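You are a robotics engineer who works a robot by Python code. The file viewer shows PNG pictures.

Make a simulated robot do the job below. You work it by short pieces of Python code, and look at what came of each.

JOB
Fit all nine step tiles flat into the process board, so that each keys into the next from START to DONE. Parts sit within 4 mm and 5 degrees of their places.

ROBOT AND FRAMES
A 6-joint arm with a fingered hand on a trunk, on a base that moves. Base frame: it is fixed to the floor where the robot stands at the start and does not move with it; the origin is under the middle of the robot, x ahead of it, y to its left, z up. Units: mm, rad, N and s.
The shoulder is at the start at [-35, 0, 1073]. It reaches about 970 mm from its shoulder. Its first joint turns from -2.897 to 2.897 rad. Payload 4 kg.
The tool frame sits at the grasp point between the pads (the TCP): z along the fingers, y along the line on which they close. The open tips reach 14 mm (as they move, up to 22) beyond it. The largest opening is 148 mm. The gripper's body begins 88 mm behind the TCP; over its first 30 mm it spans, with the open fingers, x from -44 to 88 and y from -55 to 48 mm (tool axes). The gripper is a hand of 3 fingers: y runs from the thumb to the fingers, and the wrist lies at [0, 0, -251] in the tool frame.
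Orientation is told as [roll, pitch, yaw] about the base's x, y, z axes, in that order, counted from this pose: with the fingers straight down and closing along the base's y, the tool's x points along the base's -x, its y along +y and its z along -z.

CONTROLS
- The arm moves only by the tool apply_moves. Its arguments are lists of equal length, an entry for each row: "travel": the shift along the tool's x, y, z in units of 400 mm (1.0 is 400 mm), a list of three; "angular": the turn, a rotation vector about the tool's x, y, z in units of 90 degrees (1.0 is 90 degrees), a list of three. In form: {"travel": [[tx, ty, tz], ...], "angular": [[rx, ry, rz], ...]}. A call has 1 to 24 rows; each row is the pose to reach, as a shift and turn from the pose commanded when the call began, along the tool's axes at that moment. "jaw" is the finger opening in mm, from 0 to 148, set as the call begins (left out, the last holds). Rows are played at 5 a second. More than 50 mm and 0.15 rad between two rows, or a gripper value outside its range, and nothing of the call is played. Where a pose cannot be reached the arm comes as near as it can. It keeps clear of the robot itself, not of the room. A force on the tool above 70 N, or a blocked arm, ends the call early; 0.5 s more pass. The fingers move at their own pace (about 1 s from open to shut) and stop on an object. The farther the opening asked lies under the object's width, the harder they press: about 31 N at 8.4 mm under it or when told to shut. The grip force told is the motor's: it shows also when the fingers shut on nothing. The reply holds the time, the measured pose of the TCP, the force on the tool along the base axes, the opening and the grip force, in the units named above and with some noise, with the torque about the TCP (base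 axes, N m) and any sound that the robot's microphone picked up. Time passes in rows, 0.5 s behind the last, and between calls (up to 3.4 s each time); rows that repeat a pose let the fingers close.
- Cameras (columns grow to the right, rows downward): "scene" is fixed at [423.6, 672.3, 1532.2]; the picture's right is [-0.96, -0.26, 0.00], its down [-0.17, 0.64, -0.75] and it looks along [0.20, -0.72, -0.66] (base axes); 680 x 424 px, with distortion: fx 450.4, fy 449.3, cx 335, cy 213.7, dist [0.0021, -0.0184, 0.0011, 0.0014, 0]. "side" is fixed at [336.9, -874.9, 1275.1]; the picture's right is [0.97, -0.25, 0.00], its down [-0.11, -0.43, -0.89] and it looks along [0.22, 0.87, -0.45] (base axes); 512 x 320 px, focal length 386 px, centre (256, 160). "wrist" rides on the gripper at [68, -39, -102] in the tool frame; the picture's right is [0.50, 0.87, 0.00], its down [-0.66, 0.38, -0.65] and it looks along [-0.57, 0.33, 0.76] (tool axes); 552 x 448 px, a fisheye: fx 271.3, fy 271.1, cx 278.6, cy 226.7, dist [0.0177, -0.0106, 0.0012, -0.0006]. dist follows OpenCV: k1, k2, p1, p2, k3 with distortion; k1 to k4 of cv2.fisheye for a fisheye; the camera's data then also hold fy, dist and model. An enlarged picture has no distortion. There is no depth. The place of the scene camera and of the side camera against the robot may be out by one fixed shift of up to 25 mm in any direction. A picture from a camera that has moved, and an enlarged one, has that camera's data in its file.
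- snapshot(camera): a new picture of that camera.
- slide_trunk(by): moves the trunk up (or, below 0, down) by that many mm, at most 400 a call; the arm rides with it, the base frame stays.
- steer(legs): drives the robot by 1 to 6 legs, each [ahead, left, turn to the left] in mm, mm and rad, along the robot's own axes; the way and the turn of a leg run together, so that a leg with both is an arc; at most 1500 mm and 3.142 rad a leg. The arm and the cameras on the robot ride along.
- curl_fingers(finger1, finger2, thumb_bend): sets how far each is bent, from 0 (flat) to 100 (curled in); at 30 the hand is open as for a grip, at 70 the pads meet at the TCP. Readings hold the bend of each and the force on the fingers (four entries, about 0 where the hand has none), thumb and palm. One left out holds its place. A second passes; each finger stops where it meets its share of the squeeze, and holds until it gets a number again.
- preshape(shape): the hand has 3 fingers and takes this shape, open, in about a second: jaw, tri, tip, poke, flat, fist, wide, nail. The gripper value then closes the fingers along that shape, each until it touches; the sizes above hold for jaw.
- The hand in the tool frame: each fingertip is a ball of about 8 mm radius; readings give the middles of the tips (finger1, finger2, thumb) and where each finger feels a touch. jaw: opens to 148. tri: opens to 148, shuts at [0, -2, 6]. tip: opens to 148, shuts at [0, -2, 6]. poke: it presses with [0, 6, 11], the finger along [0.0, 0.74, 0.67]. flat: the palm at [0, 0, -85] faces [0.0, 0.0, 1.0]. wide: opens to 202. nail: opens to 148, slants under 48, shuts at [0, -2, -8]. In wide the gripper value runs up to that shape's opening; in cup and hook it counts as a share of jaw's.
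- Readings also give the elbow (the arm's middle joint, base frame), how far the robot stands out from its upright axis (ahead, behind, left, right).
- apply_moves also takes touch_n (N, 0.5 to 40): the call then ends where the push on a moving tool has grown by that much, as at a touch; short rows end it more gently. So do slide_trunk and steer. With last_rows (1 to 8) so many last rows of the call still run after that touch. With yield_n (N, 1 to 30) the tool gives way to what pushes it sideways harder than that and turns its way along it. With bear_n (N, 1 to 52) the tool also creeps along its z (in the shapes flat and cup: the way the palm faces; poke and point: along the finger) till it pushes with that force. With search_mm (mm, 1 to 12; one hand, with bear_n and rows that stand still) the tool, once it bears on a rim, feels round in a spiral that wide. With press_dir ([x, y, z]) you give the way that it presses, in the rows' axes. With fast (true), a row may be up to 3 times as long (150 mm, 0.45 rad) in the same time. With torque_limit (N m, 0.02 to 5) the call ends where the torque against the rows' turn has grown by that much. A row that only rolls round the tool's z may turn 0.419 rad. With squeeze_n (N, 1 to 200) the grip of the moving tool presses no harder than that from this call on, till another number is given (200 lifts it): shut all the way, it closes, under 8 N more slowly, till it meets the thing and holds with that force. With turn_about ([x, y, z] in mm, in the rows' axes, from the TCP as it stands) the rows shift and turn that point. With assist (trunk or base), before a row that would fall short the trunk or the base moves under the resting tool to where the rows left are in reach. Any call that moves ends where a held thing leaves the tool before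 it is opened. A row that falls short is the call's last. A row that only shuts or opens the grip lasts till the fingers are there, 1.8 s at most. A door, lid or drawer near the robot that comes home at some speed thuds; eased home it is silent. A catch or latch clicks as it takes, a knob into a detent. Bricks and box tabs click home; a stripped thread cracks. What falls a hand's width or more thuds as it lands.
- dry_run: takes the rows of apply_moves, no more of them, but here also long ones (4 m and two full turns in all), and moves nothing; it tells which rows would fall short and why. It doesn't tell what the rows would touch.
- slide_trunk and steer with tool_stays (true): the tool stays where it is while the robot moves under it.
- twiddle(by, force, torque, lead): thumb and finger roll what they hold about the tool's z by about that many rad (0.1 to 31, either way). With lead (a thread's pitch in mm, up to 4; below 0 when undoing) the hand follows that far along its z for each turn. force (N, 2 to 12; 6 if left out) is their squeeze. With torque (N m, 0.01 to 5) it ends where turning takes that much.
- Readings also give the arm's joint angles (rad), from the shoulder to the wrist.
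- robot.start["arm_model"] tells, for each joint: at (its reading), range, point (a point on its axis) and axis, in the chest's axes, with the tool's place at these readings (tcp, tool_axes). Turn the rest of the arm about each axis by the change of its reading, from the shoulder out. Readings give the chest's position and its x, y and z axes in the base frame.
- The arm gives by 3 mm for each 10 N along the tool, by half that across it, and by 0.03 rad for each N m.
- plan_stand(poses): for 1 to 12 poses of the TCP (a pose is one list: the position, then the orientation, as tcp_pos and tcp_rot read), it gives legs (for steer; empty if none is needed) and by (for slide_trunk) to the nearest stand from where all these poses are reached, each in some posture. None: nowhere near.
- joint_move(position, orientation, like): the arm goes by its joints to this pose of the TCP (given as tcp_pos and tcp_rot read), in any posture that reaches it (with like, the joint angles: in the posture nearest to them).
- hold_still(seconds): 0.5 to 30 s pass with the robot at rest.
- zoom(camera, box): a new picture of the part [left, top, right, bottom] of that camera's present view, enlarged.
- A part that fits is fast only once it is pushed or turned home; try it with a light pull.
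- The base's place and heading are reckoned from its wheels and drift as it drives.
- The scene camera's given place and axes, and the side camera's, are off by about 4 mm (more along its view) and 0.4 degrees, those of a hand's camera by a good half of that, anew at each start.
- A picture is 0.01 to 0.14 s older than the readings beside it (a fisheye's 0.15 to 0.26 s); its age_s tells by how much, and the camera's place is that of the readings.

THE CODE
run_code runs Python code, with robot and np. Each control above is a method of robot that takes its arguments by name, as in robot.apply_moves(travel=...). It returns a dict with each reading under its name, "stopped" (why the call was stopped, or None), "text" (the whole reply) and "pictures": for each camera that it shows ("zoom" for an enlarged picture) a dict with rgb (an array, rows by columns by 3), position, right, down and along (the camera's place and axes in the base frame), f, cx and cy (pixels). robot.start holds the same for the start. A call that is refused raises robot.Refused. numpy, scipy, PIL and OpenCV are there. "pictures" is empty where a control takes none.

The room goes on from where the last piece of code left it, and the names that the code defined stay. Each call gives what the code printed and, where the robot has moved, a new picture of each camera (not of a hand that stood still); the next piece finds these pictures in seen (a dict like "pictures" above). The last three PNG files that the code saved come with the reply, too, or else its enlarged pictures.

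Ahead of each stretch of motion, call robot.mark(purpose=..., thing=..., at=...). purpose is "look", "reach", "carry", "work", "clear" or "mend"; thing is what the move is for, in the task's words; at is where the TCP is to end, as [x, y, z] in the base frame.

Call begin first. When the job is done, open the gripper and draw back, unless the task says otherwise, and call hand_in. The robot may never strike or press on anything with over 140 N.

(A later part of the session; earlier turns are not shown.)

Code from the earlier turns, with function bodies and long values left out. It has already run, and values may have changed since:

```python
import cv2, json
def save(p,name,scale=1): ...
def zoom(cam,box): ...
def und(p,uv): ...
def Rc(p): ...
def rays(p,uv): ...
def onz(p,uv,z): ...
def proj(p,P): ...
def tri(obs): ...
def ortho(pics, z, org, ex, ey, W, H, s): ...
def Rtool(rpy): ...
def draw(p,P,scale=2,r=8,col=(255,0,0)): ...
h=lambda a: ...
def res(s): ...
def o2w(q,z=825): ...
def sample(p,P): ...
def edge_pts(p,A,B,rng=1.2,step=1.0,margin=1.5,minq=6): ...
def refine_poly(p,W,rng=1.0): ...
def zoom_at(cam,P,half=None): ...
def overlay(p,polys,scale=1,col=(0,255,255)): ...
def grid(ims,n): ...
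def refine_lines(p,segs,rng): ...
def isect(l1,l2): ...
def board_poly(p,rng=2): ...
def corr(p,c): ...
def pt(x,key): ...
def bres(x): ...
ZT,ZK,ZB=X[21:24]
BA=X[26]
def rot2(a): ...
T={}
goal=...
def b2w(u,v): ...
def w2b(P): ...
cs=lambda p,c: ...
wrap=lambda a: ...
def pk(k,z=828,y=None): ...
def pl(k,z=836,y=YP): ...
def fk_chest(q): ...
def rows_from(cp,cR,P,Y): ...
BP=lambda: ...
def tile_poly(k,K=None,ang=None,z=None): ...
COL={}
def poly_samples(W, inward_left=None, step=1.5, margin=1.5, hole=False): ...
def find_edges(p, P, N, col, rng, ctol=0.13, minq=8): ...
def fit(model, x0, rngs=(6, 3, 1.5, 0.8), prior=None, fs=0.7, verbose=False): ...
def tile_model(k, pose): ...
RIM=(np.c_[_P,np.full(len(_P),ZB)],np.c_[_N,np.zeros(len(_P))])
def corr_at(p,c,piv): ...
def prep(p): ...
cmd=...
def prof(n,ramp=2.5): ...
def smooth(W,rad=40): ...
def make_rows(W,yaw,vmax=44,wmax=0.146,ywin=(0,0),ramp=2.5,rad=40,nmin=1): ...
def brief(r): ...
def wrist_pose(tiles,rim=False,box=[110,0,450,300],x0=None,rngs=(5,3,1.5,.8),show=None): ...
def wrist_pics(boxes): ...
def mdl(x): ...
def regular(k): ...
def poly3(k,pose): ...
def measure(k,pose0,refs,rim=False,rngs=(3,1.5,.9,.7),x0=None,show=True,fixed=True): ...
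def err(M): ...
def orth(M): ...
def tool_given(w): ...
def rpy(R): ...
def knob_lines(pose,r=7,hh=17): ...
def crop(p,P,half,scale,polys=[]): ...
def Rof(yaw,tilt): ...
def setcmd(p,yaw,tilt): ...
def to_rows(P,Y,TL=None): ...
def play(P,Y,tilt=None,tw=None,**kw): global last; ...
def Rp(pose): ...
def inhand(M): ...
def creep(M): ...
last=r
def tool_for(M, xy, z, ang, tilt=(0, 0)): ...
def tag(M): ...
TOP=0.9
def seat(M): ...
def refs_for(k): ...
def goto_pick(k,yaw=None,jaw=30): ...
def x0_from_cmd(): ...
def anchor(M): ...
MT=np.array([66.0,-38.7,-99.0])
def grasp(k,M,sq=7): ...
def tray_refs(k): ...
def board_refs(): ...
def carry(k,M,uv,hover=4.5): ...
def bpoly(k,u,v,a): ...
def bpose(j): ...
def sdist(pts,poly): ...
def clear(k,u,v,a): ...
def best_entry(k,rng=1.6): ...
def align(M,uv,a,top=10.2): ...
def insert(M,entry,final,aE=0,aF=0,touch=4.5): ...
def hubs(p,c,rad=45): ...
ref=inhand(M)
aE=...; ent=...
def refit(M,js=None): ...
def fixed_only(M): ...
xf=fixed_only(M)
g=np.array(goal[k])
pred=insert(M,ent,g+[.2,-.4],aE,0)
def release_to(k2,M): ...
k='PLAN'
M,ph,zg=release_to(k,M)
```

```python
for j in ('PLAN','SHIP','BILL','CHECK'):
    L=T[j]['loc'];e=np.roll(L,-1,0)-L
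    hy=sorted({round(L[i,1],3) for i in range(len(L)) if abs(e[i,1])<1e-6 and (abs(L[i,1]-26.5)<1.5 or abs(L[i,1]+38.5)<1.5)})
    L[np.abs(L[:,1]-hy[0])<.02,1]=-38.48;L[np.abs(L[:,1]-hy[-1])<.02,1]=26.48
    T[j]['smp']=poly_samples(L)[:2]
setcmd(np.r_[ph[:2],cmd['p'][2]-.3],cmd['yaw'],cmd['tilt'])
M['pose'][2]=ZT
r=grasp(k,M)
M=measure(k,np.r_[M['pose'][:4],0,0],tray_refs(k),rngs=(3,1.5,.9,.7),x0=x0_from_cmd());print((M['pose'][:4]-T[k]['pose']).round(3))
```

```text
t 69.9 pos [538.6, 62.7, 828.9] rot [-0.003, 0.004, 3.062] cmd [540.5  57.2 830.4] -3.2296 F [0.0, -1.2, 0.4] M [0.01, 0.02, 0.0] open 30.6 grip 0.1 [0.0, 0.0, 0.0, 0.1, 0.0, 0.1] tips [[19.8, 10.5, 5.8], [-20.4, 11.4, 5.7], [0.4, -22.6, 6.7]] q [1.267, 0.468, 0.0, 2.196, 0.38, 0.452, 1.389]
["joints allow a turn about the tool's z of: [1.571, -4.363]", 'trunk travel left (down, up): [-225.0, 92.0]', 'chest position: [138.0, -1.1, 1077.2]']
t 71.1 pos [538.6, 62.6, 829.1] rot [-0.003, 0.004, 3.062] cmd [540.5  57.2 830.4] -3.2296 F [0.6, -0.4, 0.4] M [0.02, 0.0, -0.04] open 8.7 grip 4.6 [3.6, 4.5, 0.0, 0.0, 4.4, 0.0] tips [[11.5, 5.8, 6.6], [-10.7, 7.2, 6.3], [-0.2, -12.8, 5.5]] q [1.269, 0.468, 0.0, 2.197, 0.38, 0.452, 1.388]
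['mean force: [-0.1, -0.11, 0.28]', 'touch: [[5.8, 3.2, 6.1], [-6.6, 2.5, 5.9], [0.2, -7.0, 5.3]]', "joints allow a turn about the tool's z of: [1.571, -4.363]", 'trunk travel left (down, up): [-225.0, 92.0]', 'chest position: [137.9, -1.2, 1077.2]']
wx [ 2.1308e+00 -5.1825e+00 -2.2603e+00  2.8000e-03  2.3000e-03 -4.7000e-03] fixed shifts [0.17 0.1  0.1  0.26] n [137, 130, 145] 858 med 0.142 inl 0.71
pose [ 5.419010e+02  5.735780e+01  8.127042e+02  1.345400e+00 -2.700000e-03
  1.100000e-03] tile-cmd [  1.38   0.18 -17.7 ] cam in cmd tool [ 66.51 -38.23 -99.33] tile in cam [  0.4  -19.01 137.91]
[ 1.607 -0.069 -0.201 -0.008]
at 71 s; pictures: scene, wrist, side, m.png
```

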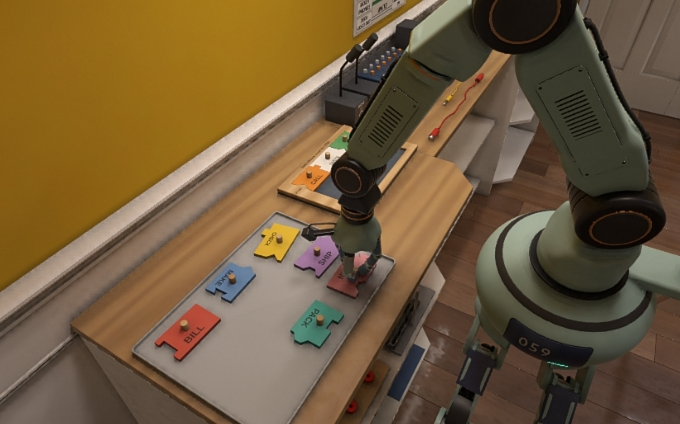

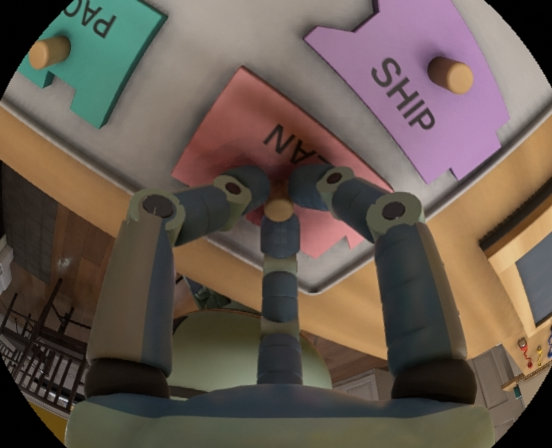

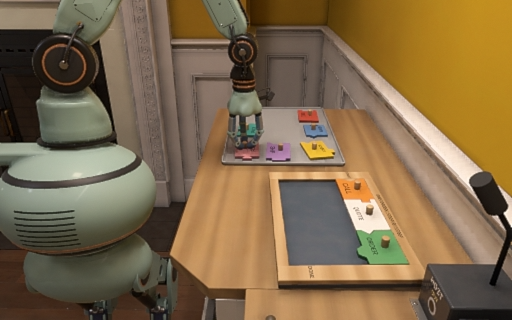

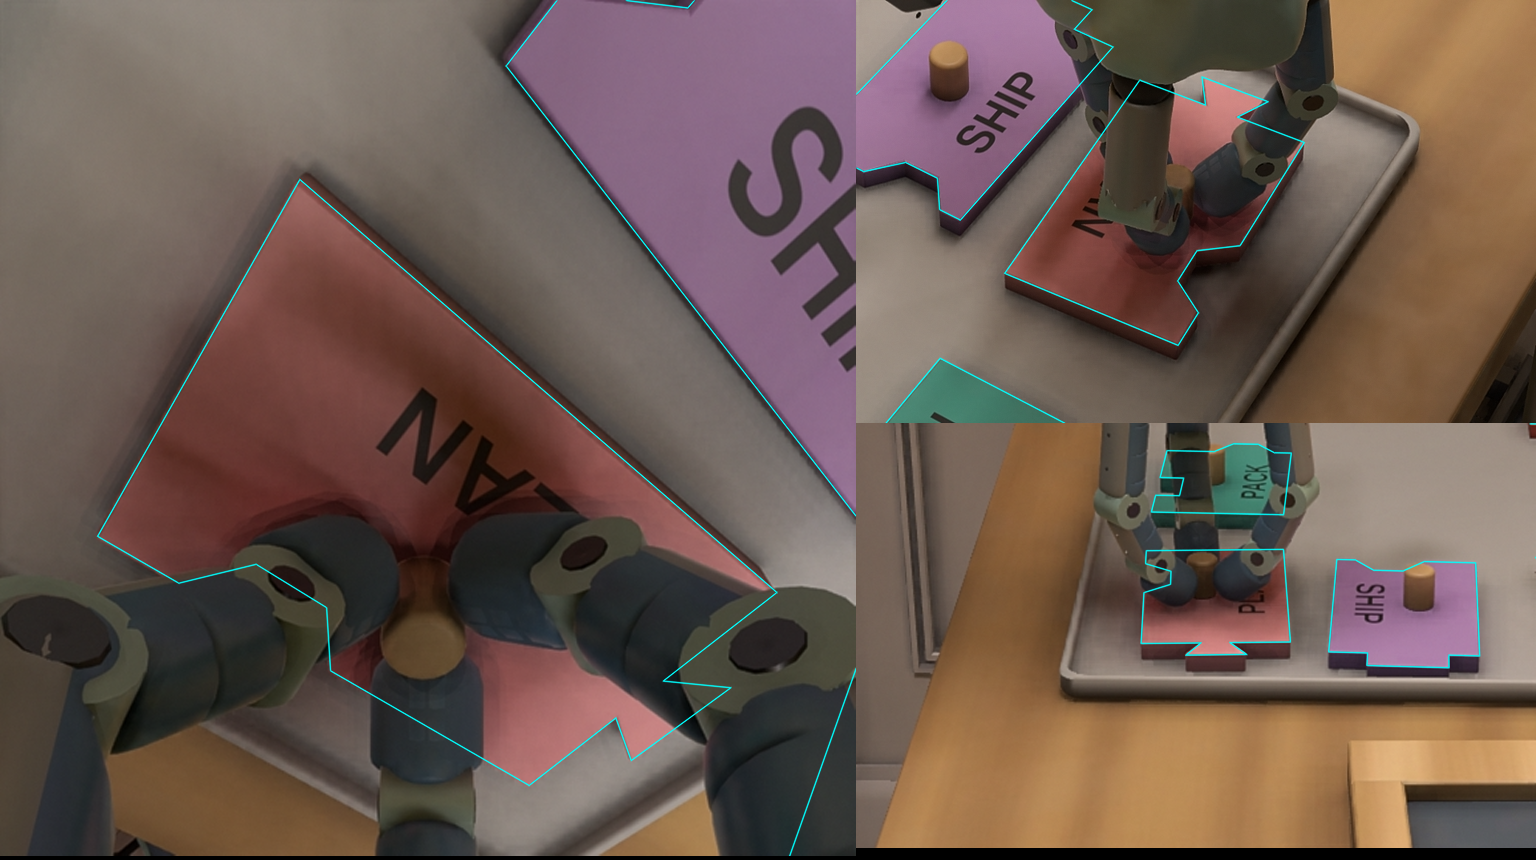

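```python
def do_carry(k,M,uv,hover=5.5):
    global ref
    ref=inhand(M)
    pred=carry(k,M,uv,hover=hover)
    if pred is None or last['stopped'] is not None: return None
    M=measure(k,pred,board_refs(),rim=True,rngs=(5,3,1.5,.9,.7),x0=x0_from_cmd());err(M);creep(M)
    fixed_only(M);refit(M);return M
M=do_carry(k,M,np.array(goal[k])+[-.3,.5])
ent,aE=best_entry(k)
```

```text
24 rows 3.128 every row is in reach
t 76.3 pos [624.0, -394.1, 849.5] rot [0.005, 0.002, -0.088] cmd [ 621.5 -400.2  852. ] -0.1013 F [0.3, 0.0, -0.4] M [-0.02, -0.04, -0.02] open 8.7 grip 4.7 [3.7, 4.8, 0.0, 0.1, 5.2, 0.0] tips [[11.2, 4.1, 5.9], [-11.3, 5.7, 5.9], [-0.2, -12.8, 5.5]] q [2.07, 1.045, 0.0, 1.176, 0.18, 1.012, -2.307]
['touch: [[6.3, 1.8, 6.0], [-5.6, 1.9, 6.1], [0.2, -8.6, 5.7]]', "joints allow a turn about the tool's z of: [5.236, -0.698]", 'trunk travel left (down, up): [-225.0, 92.0]', 'chest position: [137.9, -1.2, 1077.2]']
wx [ 4.430e+00 -2.383e+00 -2.927e-01  1.800e-03  6.800e-03 -2.650e-02] fixed shifts [ 0.21 -0.01 -0.16 -0.05] n [131, 168, 156] 1234 med 0.096 inl 0.85
pose [ 6.232631e+02 -4.003680e+02  8.334598e+02 -1.815800e+00  2.500000e-02
  1.010000e-02] tile-cmd [  1.74  -0.2  -18.53] cam in cmd tool [ 62.47 -38.03 -98.32] tile in cam [  0.73 -19.54 137.26]
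ERR u,v [-1.   -2.55] yaw deg -0.36 top above rim 12.67 tilt [0.025 0.01 ]
in-hand shift (tool) [ 0.88 -0.13 -0.15] turn [-0.01   0.008 -0.011]
fixed only: ERR u,v [-1.17 -2.57] yaw deg -0.27 top above rim 12.59 tilt [0.027 0.01 ]
[167, 156] 0.05
refit QUOTE [-0.98 -0.28] 0.12 was [-1.07 -0.32] 0.07 471 0.95
entry [-0.5    0.7    0.     1.524] {'rim': np.float64(1.56), 'QUOTE': np.float64(2.11), 'ORDER': np.float64(1.52)}
at 76 s; pictures: scene, wrist, side, m.png
```

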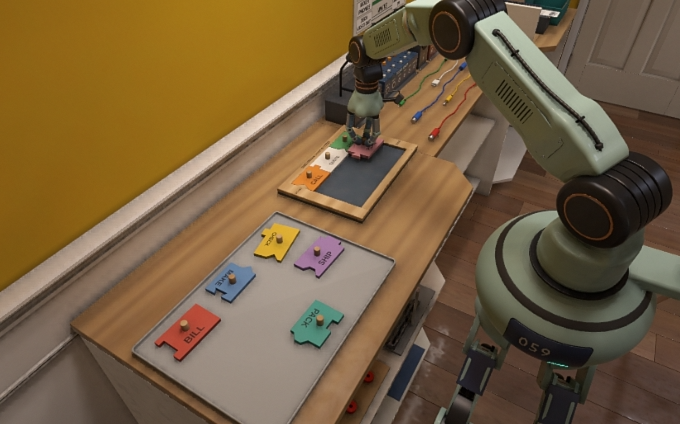

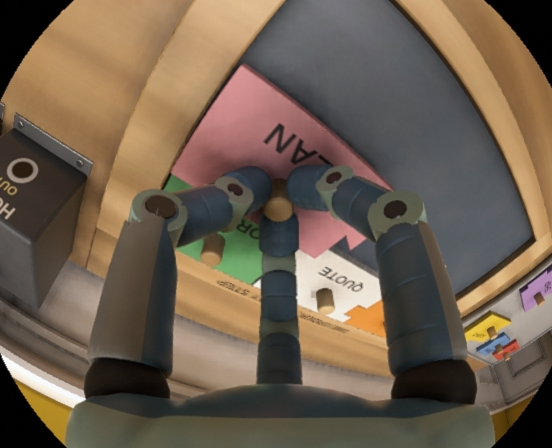

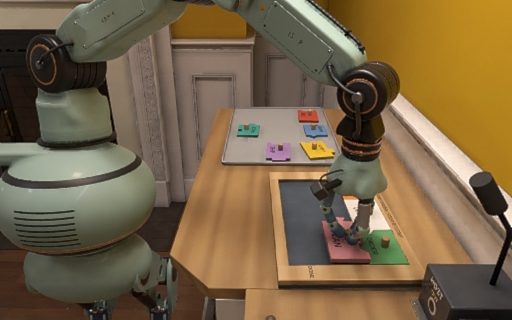

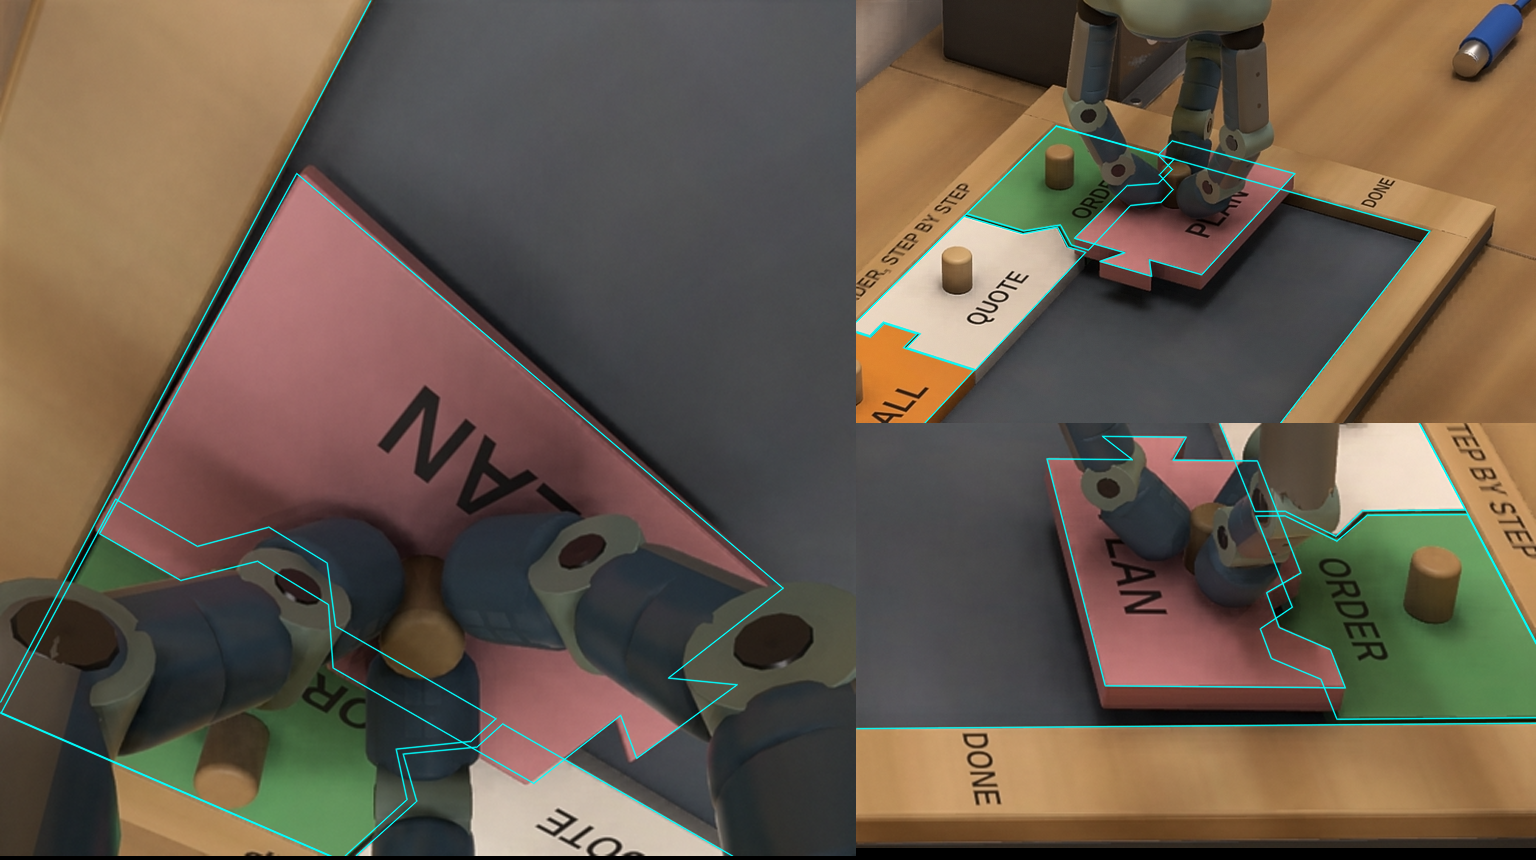

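```python
M=measure(k,M['pose'],board_refs(),rim=True,rngs=(2.5,1.5,.9,.6),x0=np.array([3.5,-4,-1.5,-.003,.003,-.007]));err(M);creep(M);xf=fixed_only(M)
print(M['given'],rpy(tool_given(M['W'][0])[1]).round(4),M['W'][0].get('age_s'))
polys=[poly3(k,M['pose'])]+[poly3(j,T[j]['pose']) for j in board_refs()]+[BP()]
save(grid([overlay(w,polys) for w in M['W']],3),'a.png')
```

```text
wx [ 3.6073e+00  1.7670e-01 -6.9570e-01 -9.6000e-03  8.0000e-04 -2.3000e-02] fixed shifts [ 0.16  0.1  -0.16 -0.08] n [136, 155, 155] 1149 med 0.082 inl 0.89
pose [ 6.234039e+02 -3.999794e+02  8.332921e+02 -1.814100e+00  2.950000e-02
  9.500000e-03] tile-cmd [  1.88   0.19 -18.7 ] cam in cmd tool [ 63.54 -35.57 -97.91] tile in cam [ -0.41 -19.47 137.07]
ERR u,v [-1.41 -2.59] yaw deg -0.26 top above rim 12.5 tilt [0.029 0.009]
in-hand shift (tool) [ 0.37 -1.14 -0.34] turn [-0.025  0.014 -0.009]
fixed only: ERR u,v [-1.32 -2.58] yaw deg -0.25 top above rim 12.55 tilt [0.028 0.01 ]
[164, 155] 0.054
[ 551.1 -429.3  950.6] [-0.0029  0.0003 -0.1129] 0.21
at 76 s; pictures: m.png, a.png
```

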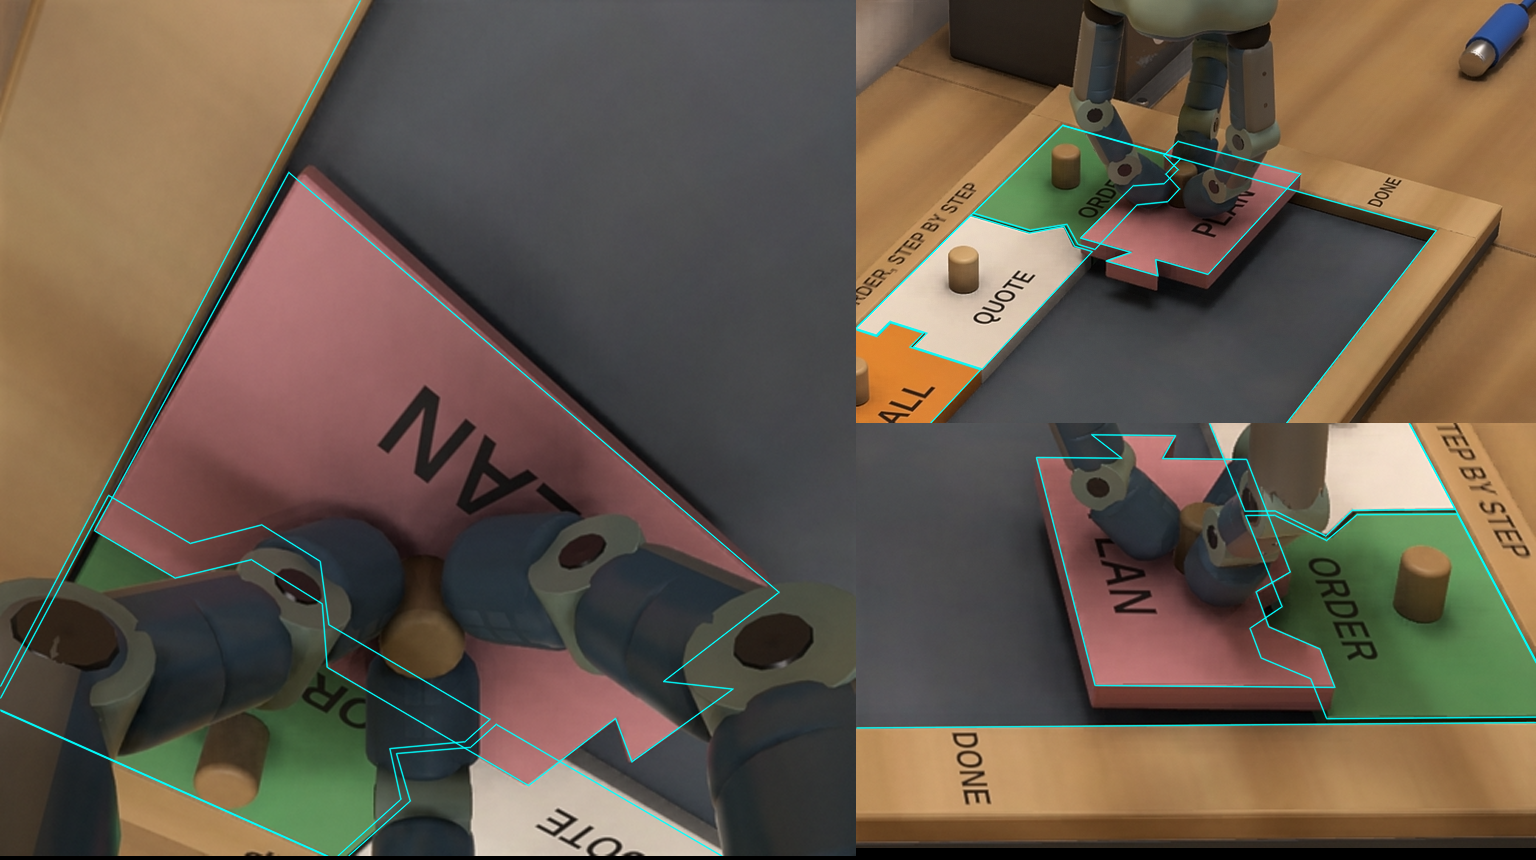

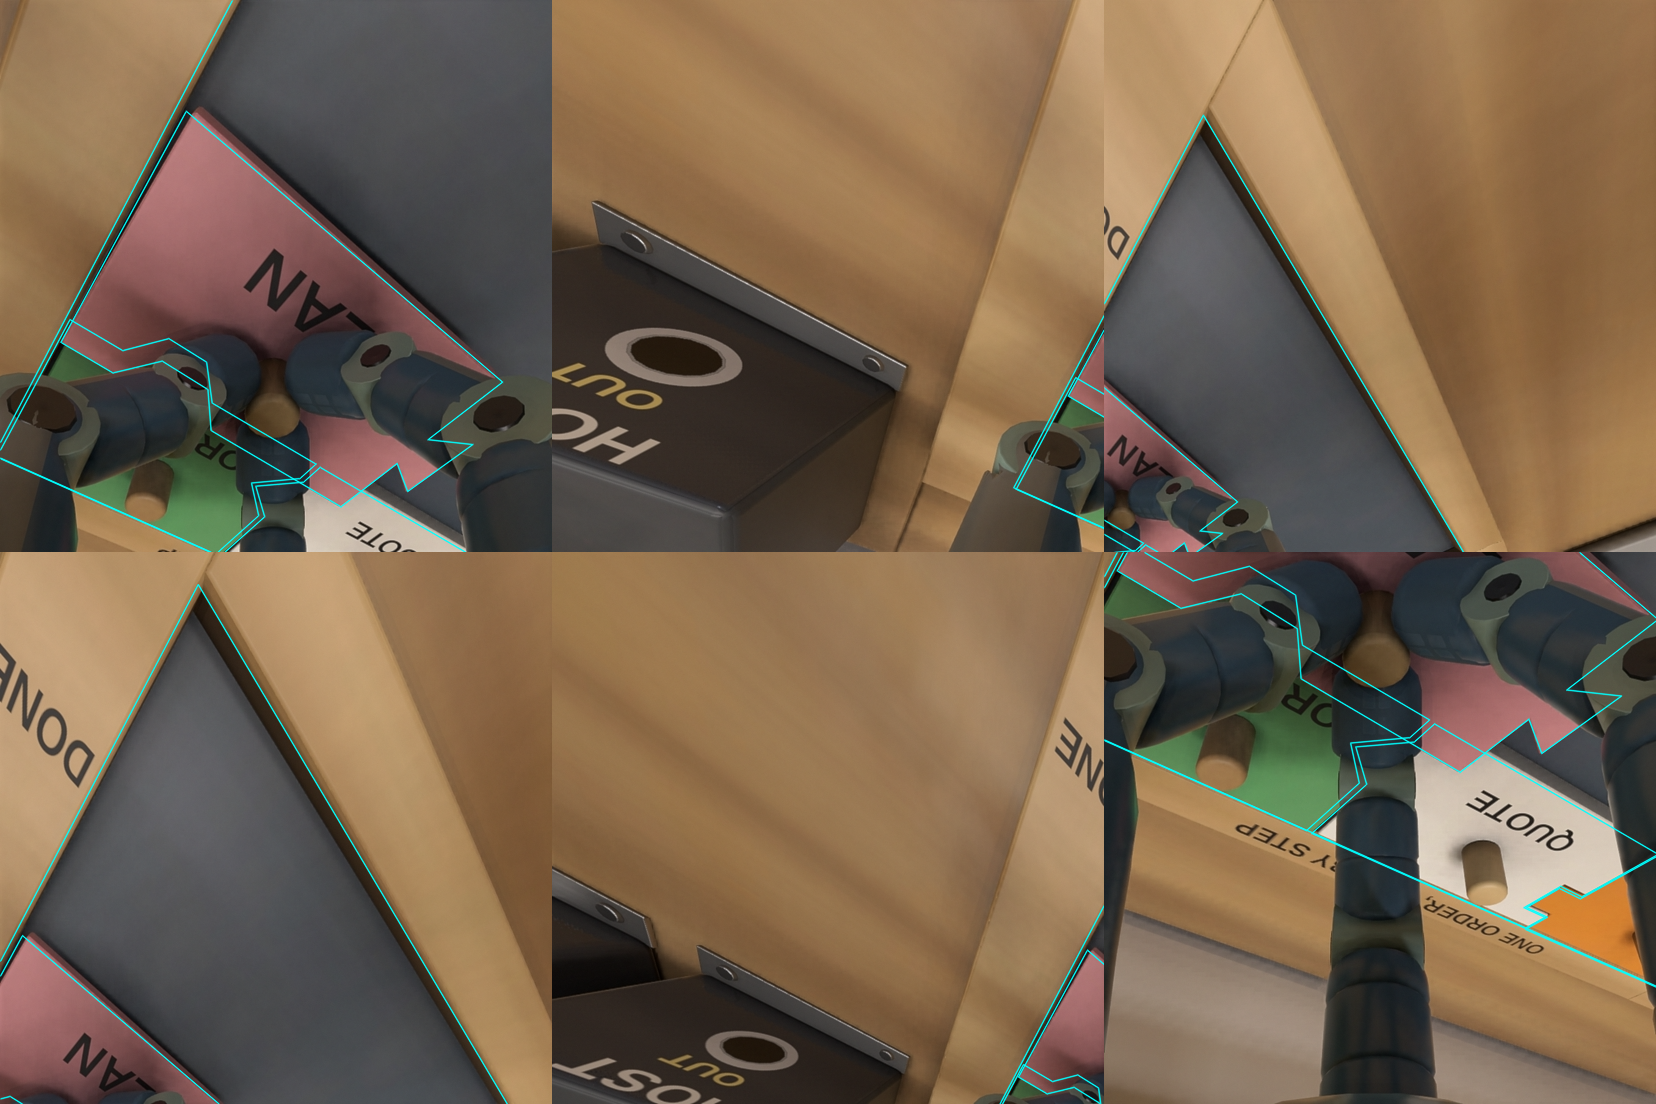

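```python
M['pose']=xf.copy();g=np.array(goal[k])
def anchor_tile(M):
    p=M['pose'][:3]-cmd['R']@[0,0,17.2];print('anchor',(p-cmd['p']).round(2));setcmd(p,cmd['yaw'],cmd['tilt'])
anchor_tile(M)
def do_insert(M,ent,fin,aE):
    k=M['k'];pred=insert(M,ent,fin,aE,0)
    M=measure(k,pred,board_refs(),rim=True,rngs=(2.5,1.5,.9,.6,.45),x0=x0_from_cmd());err(M);fixed_only(M)
    print({j:round(float(x),2) for j,x in clear(k,*w2b(M['pose'][:2]),wrap(M['pose'][3]-BA)).items()});return M
M=do_insert(M,ent,g+[.25,-.55],aE)
```

```text
anchor [ 1.84  0.1  -1.45]
t 79.0 pos [622.2, -395.0, 838.2] rot [-0.022, -0.009, -0.091] cmd [ 620.9 -400.6  838.3] -0.097 F [-0.4, 1.0, -0.3] M [-0.03, 0.01, -0.04] open 8.1 grip 4.5 [3.9, 5.0, 0.0, 0.0, 5.7, 0.1] tips [[11.2, 4.1, 5.9], [-11.3, 5.7, 5.9], [0.1, -13.5, 6.6]] q [2.065, 1.038, 0.0, 1.227, 0.169, 0.941, -2.3]
['touch: [[7.0, 2.4, 5.9], [-5.3, 2.6, 5.7], [-0.6, -6.0, 6.0]]', "joints allow a turn about the tool's z of: [5.236, -0.698]", 'trunk travel left (down, up): [-225.0, 92.0]', 'chest position: [137.9, -1.2, 1077.2]']
wx [ 5.4359e+00 -3.7731e+00 -1.6894e+00  2.3000e-03  7.4000e-03 -7.5000e-03] fixed shifts [ 0.19  0.01 -0.22 -0.11] n [159, 159, 159] 1239 med 0.076 inl 0.93
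pose [ 6.209118e+02 -4.009361e+02  8.219916e+02 -1.812300e+00  1.310000e-02
 -8.000000e-04] tile-cmd [  0.05  -0.31 -16.29] cam in cmd tool [  64.98  -35.61 -100.53] tile in cam [  0.58 -19.15 136.96]
ERR u,v [ 0.11 -0.4 ] yaw deg -0.16 top above rim 1.2 tilt [ 0.013 -0.001]
fixed only: ERR u,v [ 0.27 -0.38] yaw deg -0.17 top above rim 1.26 tilt [ 0.011 -0.001]
[168, 158] 0.065
{'rim': 0.88, 'QUOTE': 0.88, 'ORDER': 0.61}
at 79 s; pictures: scene, wrist, side, m.png
```

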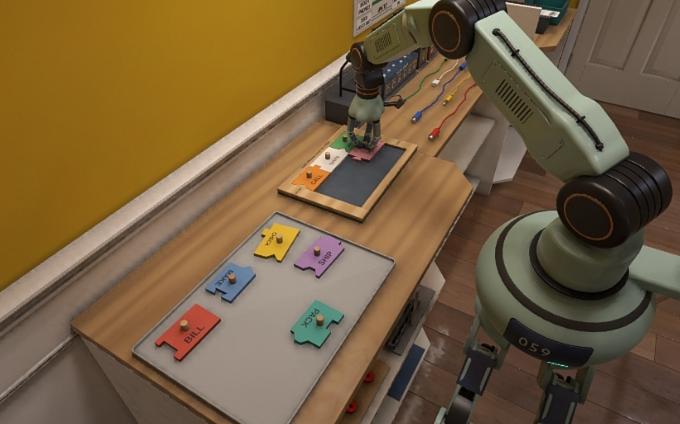

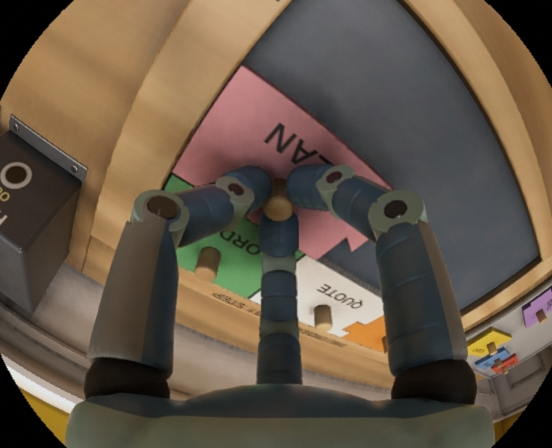

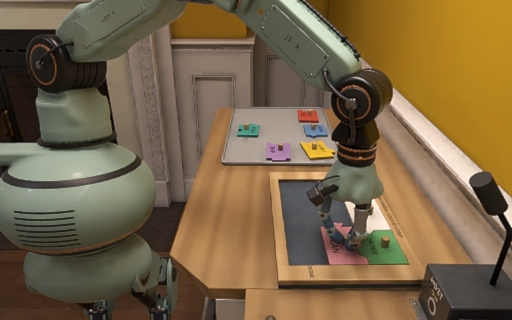

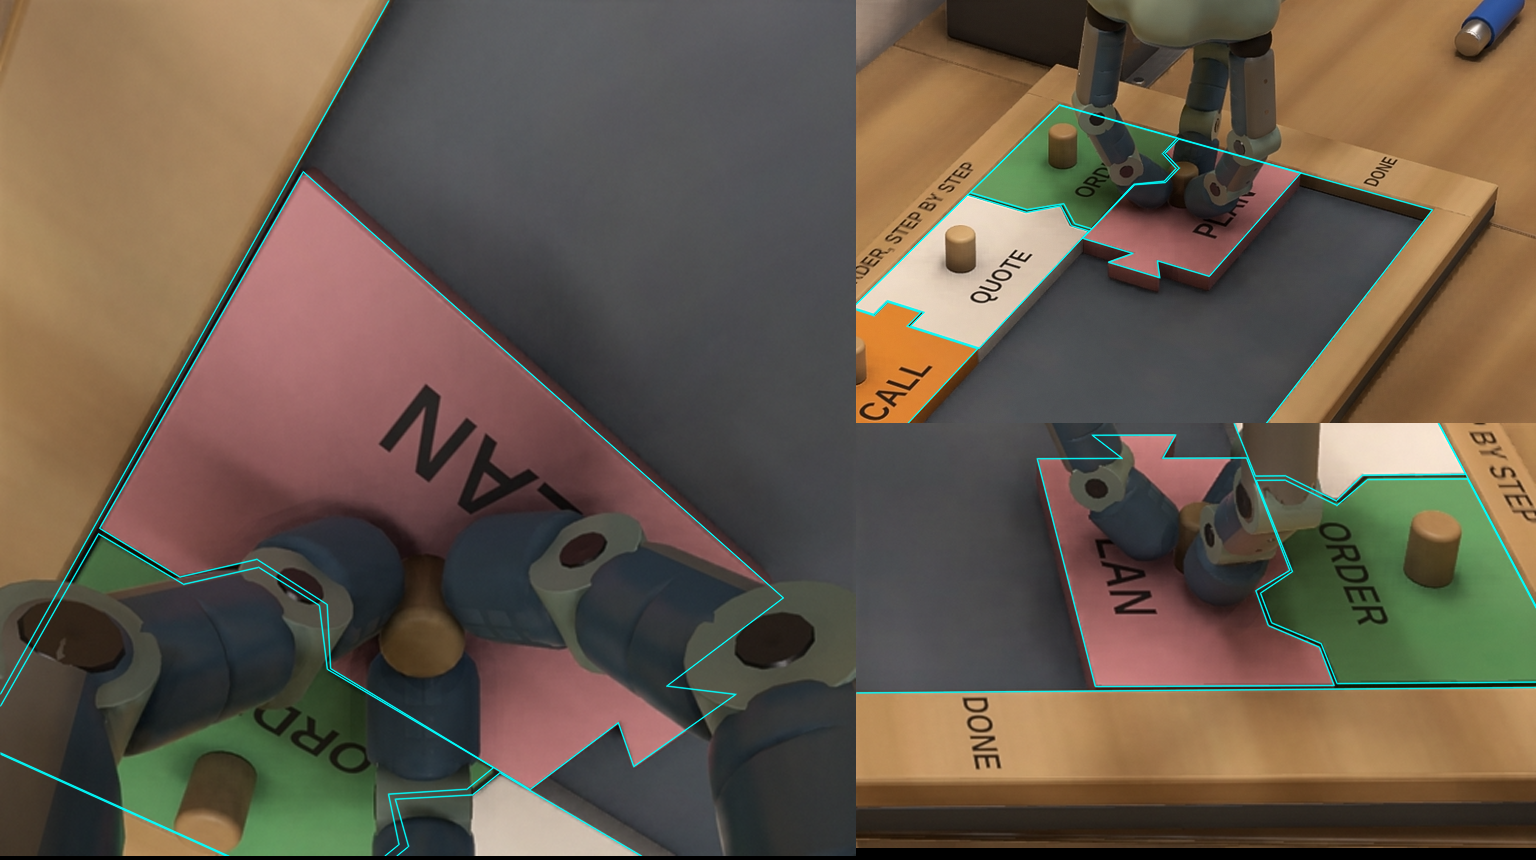

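```python
k='MAKE'
M,ph,zg=release_to(k,M)
def check_board(js=None,show='b.png'):
    out=[]
    for j in js or board_refs():
        p0=np.r_[T[j]['pose'],0,0]
        F=[prep(cs(zoom_at(c,p0[:3],hw),c)) for c,hw in (('scene',None),('side',56))]
        def mdl(x):
            F_=[corr(p,np.r_[x[6+2*i]*p['right']+x[7+2*i]*p['down'],0,0,0]) for i,p in enumerate(F)]
            return [(p,*tile_model(j,x[:6]),COL[j]) for p in F_]+[(p,*RIM,COL['rim']) for p in F_]
        x,info=fit(mdl,np.r_[p0,0,0,0,0],(1.2,.8,.5),prior=lambda x:np.r_[x[4:6]*3,x[6:]*.3])
        print(j,info['n'][:2],end=' ');err(dict(k=j,pose=x[:6]));out.append(x)
    return out
xs=check_board(['PLAN','ORDER'])
```

```text
t 83.1 pos [772.7, 146.1, 855.8] rot [0.0, -0.007, -0.092] cmd [776.4 139.2 854.4] -0.097 F [-0.2, -0.8, 0.3] M [-0.01, 0.01, 0.03] open 30.5 grip 0.0 [0.0, 0.1, 0.0, 0.1, 0.1, 0.1] tips [[19.6, 11.7, 6.7], [-20.1, 10.7, 6.0], [0.4, -24.7, 6.1]] q [1.175, 0.88, 0.0, 1.194, 0.187, 1.004, -1.401]
["joints allow a turn about the tool's z of: [4.363, -1.571]", 'trunk travel left (down, up): [-225.0, 92.0]', 'chest position: [137.9, -1.1, 1077.2]']
wx [ 7.3730e+00 -3.7930e+00 -2.8747e+00 -5.2000e-03  1.4000e-03 -7.1000e-03] fixed shifts [0.   0.15 0.03 0.16] n [101, 133, 135] 970 med 0.091 inl 0.81
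pose [7.762829e+02 1.392800e+02 8.128426e+02 1.320500e+00 6.000000e-03
 1.900000e-03] tile-cmd [ -0.1    0.1  -41.56] cam in cmd tool [  66.53  -38.09 -100.82] tile in cam [  0.74 -35.77 157.68]
[-0.098  0.103 -0.062 -0.   ]
hand by wrist fit [-0.47  0.66  1.82] z by given 2.79 z by reading 2.69
PLAN [234, 239] ERR u,v [ 0.1 -0.8] yaw deg -0.16 top above rim 0.62 tilt [-0.001 -0.   ]
ORDER [167, 197] ERR u,v [-0.67 -0.76] yaw deg 0.12 top above rim 0.5 tilt [0.005 0.005]
at 83 s; pictures: scene, wrist, side, m.png
```

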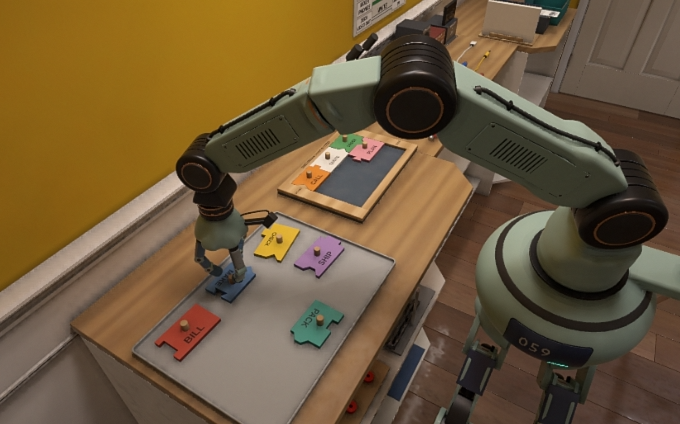

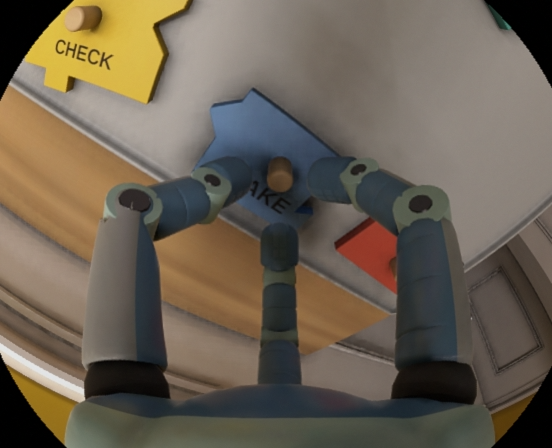

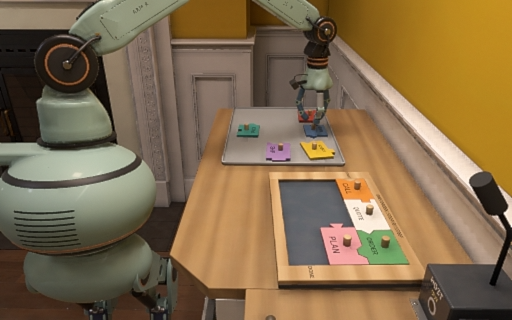

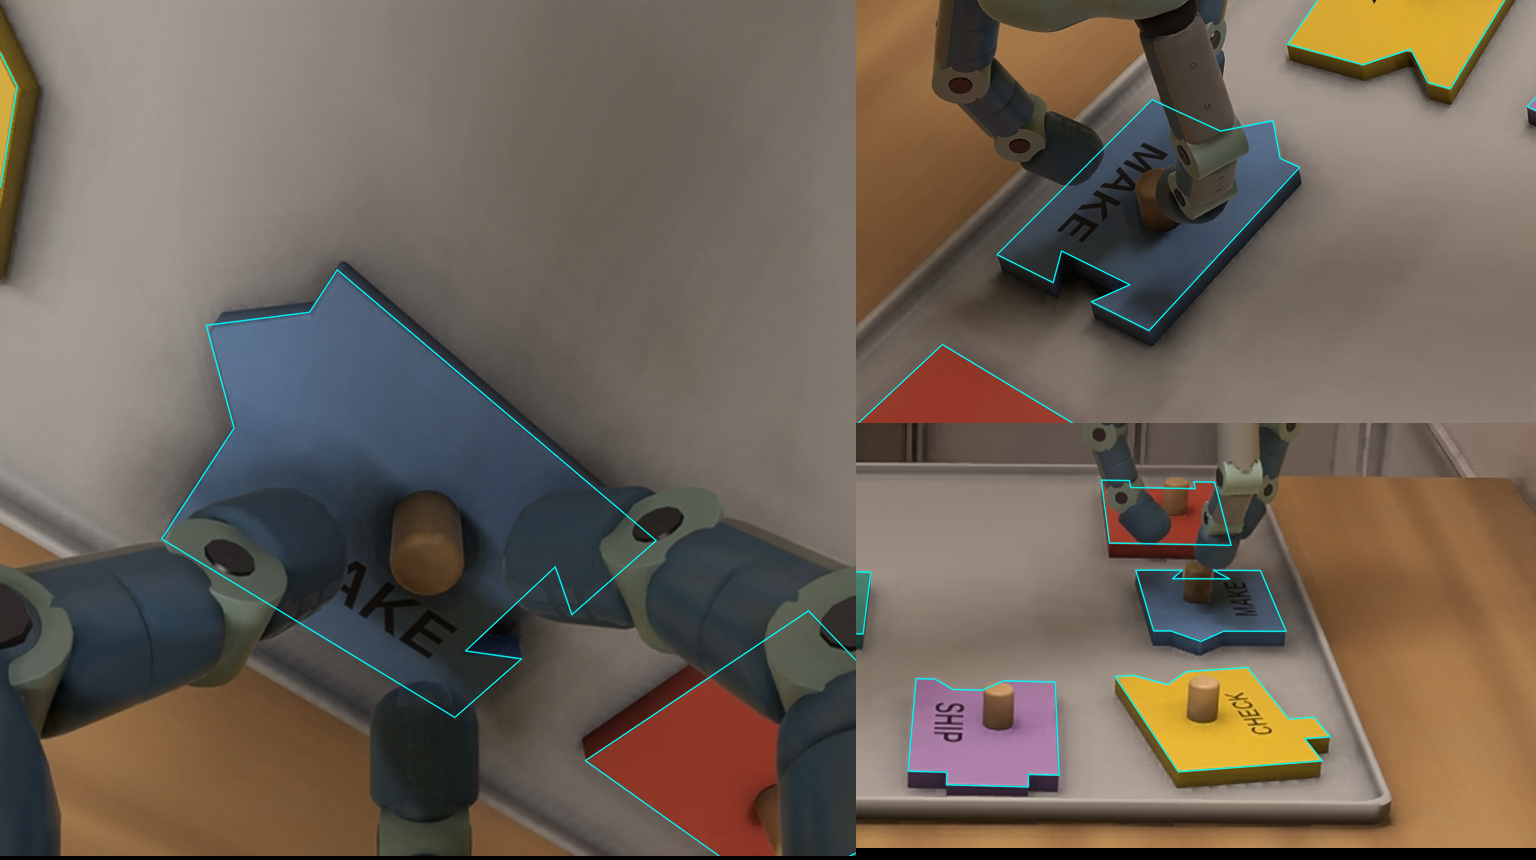

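```python
setcmd(np.r_[ph[:2],855.7],cmd['yaw'],cmd['tilt'])
M['pose'][2]=ZT
def do_grasp(k,M):
    r=grasp(k,M)
    M=measure(k,np.r_[M['pose'][:4],0,0],tray_refs(k),rngs=(3,1.5,.9,.7),x0=x0_from_cmd());print((M['pose'][:4]-T[k]['pose']).round(3));return M
M=do_grasp(k,M)
```

```text
t 84.8 pos [773.6, 145.0, 830.0] rot [0.002, -0.007, -0.092] cmd [776.3 139.3 830.4] -0.097 F [0.3, 0.1, 0.9] M [0.0, -0.02, -0.01] open 30.5 grip 0.1 [0.0, 0.1, 0.1, 0.0, 0.1, 0.0] tips [[19.6, 11.7, 6.7], [-20.1, 10.7, 6.0], [0.4, -24.7, 6.1]] q [1.169, 0.918, 0.0, 1.197, 0.192, 0.962, -1.407]
["joints allow a turn about the tool's z of: [4.363, -1.571]", 'trunk travel left (down, up): [-225.0, 92.0]', 'chest position: [137.9, -1.2, 1077.2]']
t 86.1 pos [773.6, 144.9, 829.9] rot [0.005, -0.005, -0.093] cmd [776.3 139.3 830.4] -0.097 F [-0.7, 0.2, 0.5] M [-0.02, 0.0, 0.01] open 9.0 grip 4.8 [5.1, 5.1, 0.0, 0.0, 4.9, 0.0] tips [[10.7, 6.7, 6.4], [-10.9, 5.2, 6.3], [-0.2, -11.8, 6.2]] q [1.169, 0.918, 0.0, 1.197, 0.192, 0.962, -1.405]
['mean force: [0.09, -0.11, 0.09]', 'touch: [[6.6, 3.6, 5.7], [-6.2, 2.4, 6.9], [-0.1, -7.7, 5.6]]', "joints allow a turn about the tool's z of: [4.363, -1.571]", 'trunk travel left (down, up): [-225.0, 92.0]', 'chest position: [138.0, -1.1, 1077.2]']
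wx [ 8.9654e+00 -4.0708e+00 -1.6378e+00 -2.6000e-03 -4.3000e-03 -5.0000e-03] fixed shifts [0.05 0.13 0.07 0.14] n [82, 103, 97] 858 med 0.104 inl 0.82
pose [7.754614e+02 1.388321e+02 8.129853e+02 1.323000e+00 8.700000e-03
 3.400000e-03] tile-cmd [ -0.82  -0.45 -17.42] cam in cmd tool [ 66.34 -39.16 -99.36] tile in cam [  1.23 -19.84 137.96]
[-0.92  -0.345  0.08   0.002]
at 86 s; pictures: scene, wrist, side, m.png
```

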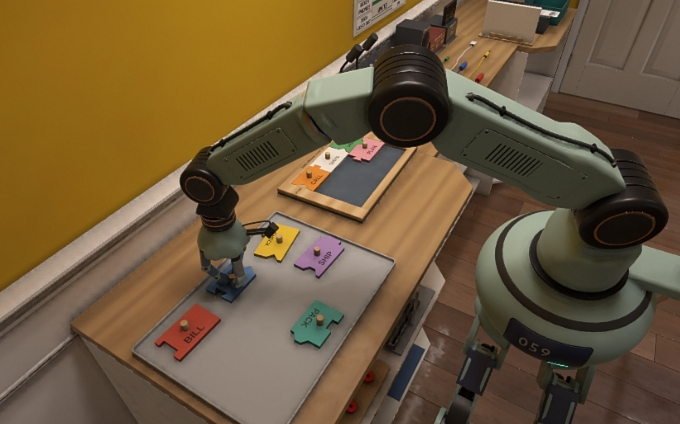

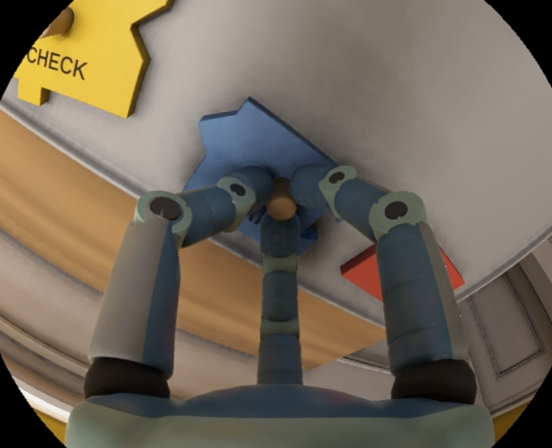

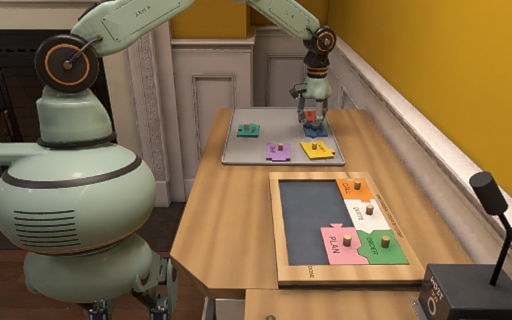

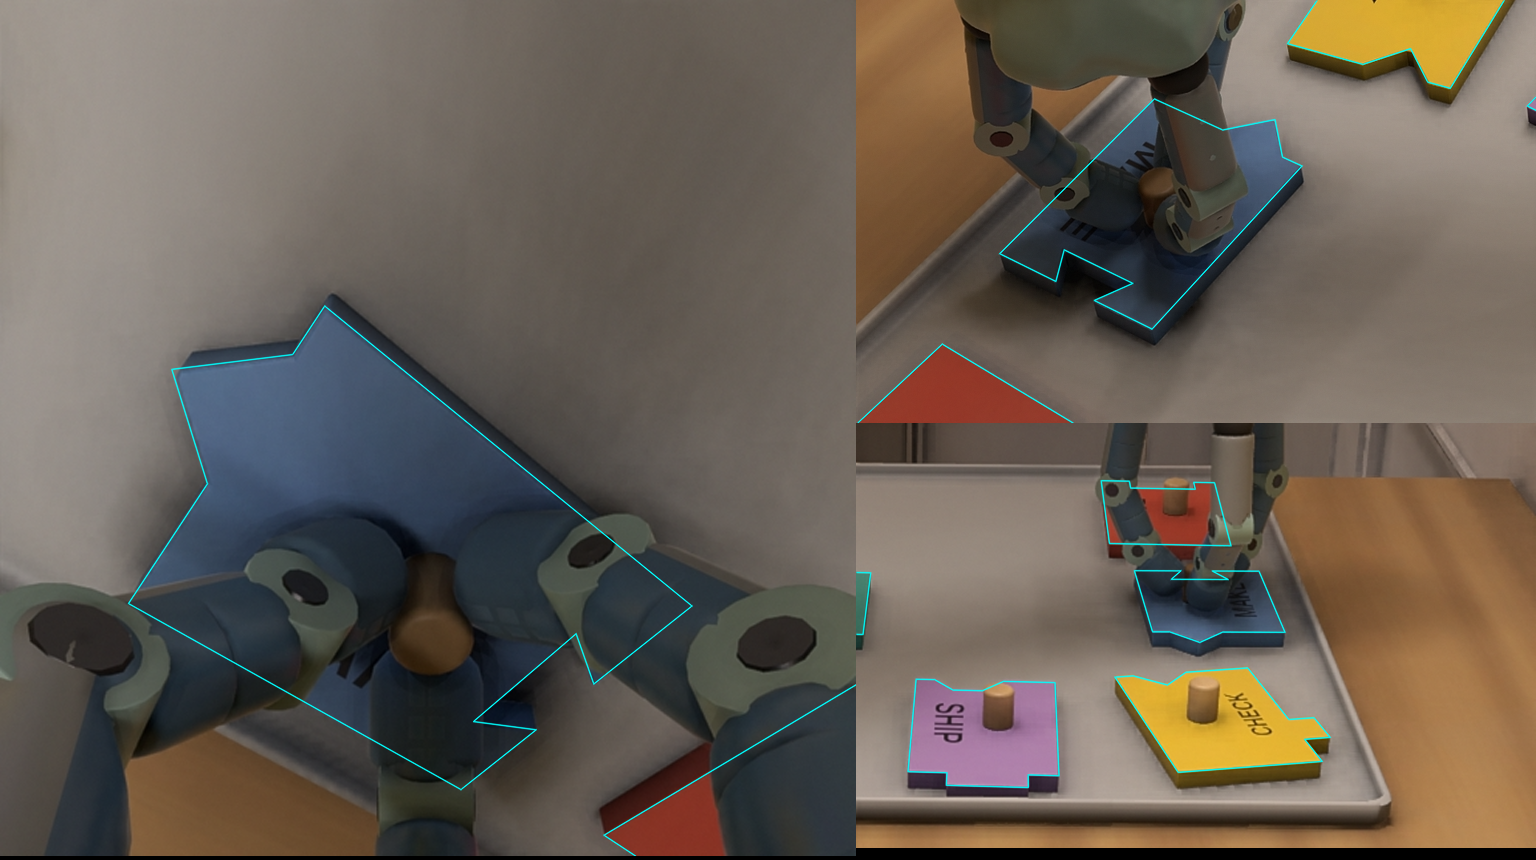

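```python
def do_carry(k,M,uv,hover=5.5,comp=(0,0)):
    global ref
    ref=inhand(M)
    pred=carry(k,M,np.array(uv)+comp,hover=hover)
    if pred is None or last['stopped'] is not None: return None
    pred[:2]=b2w(*uv)
    F=[prep(cs(zoom_at(c,pred[:3],hw),c)) for c,hw in (('scene',None),('side',56))]
    x,info=fit(lambda x:[(p,*tile_model(k,x),COL[k]) for p in F],pred,(5,3,1.5,.9),prior=lambda x:x[4:]*10)
    x0=x0_from_cmd();x0[:3]+=x[:3]-(cmd['p']+cmd['R']@[0,0,17.3])
    M=measure(k,x,board_refs(),rim=True,rngs=(4,2.5,1.5,.9,.7),x0=x0);err(M);creep(M)
    M['xf']=fixed_only(M);refit(M);return M
M=do_carry(k,M,np.array(goal[k])+[.2,-.3],comp=(-1.0,-2.2))
ent,aE=best_entry(k)
```

```text
24 rows -3.133 every row is in reach
t 91.3 pos [644.3, -307.0, 851.0] rot [-0.005, 0.001, 3.061] cmd [ 644.  -312.   851.7] -3.2296 F [-0.7, 0.1, -0.8] M [-0.01, 0.0, 0.03] open 9.6 grip 4.4 [4.3, 4.7, 0.0, 0.0, 4.2, 0.0] tips [[11.6, 6.8, 5.9], [-10.9, 5.2, 6.3], [-0.3, -12.8, 6.2]] q [1.941, 0.925, 0.0, 1.382, 0.202, 0.909, 0.929]
['touch: [[7.2, 2.8, 6.0], [-6.1, 2.3, 5.5], [0.0, -6.8, 6.2]]', "joints allow a turn about the tool's z of: [2.094, -3.84]", 'trunk travel left (down, up): [-225.0, 92.0]', 'chest position: [137.9, -1.2, 1077.2]']
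wx [-4.6431e+00 -3.5402e+00  2.9110e-01  3.0000e-04 -4.3000e-03  5.0300e-02] fixed shifts [ 0.17 -0.07 -0.29 -0.23] n [32, 145, 142] 2094 med 0.137 inl 0.76
pose [ 6.450234e+02 -3.135481e+02  8.342113e+02 -1.796700e+00 -6.300000e-03
 -3.490000e-02] tile-cmd [  1.01  -1.54 -17.5 ] cam in cmd tool [  62.38  -39.8  -101.38] tile in cam [  1.35 -21.27 138.31]
ERR u,v [ 1.09 -3.16] yaw deg 0.74 top above rim 13.42 tilt [-0.006 -0.035]
in-hand shift (tool) [ 0.8  -0.33  1.21] turn [-0.001  0.02   0.043]
fixed only: ERR u,v [ 1.1  -3.18] yaw deg 0.71 top above rim 13.4 tilt [-0.007 -0.035]
[145, 141] 0.066
refit CALL [ 0.  -0.4] -0.06 was [-0.72 -0.53] 0.17 509 0.8
refit QUOTE [-0.98 -0.34] 0.05 was [-0.98 -0.28] 0.12 690 0.99
entry [-0.3 -0.4  0.   0.9] {'rim': np.float64(66.42), 'QUOTE': np.float64(0.9), 'PLAN': np.float64(0.91)}
at 91 s; pictures: scene, wrist, side, m.png
```

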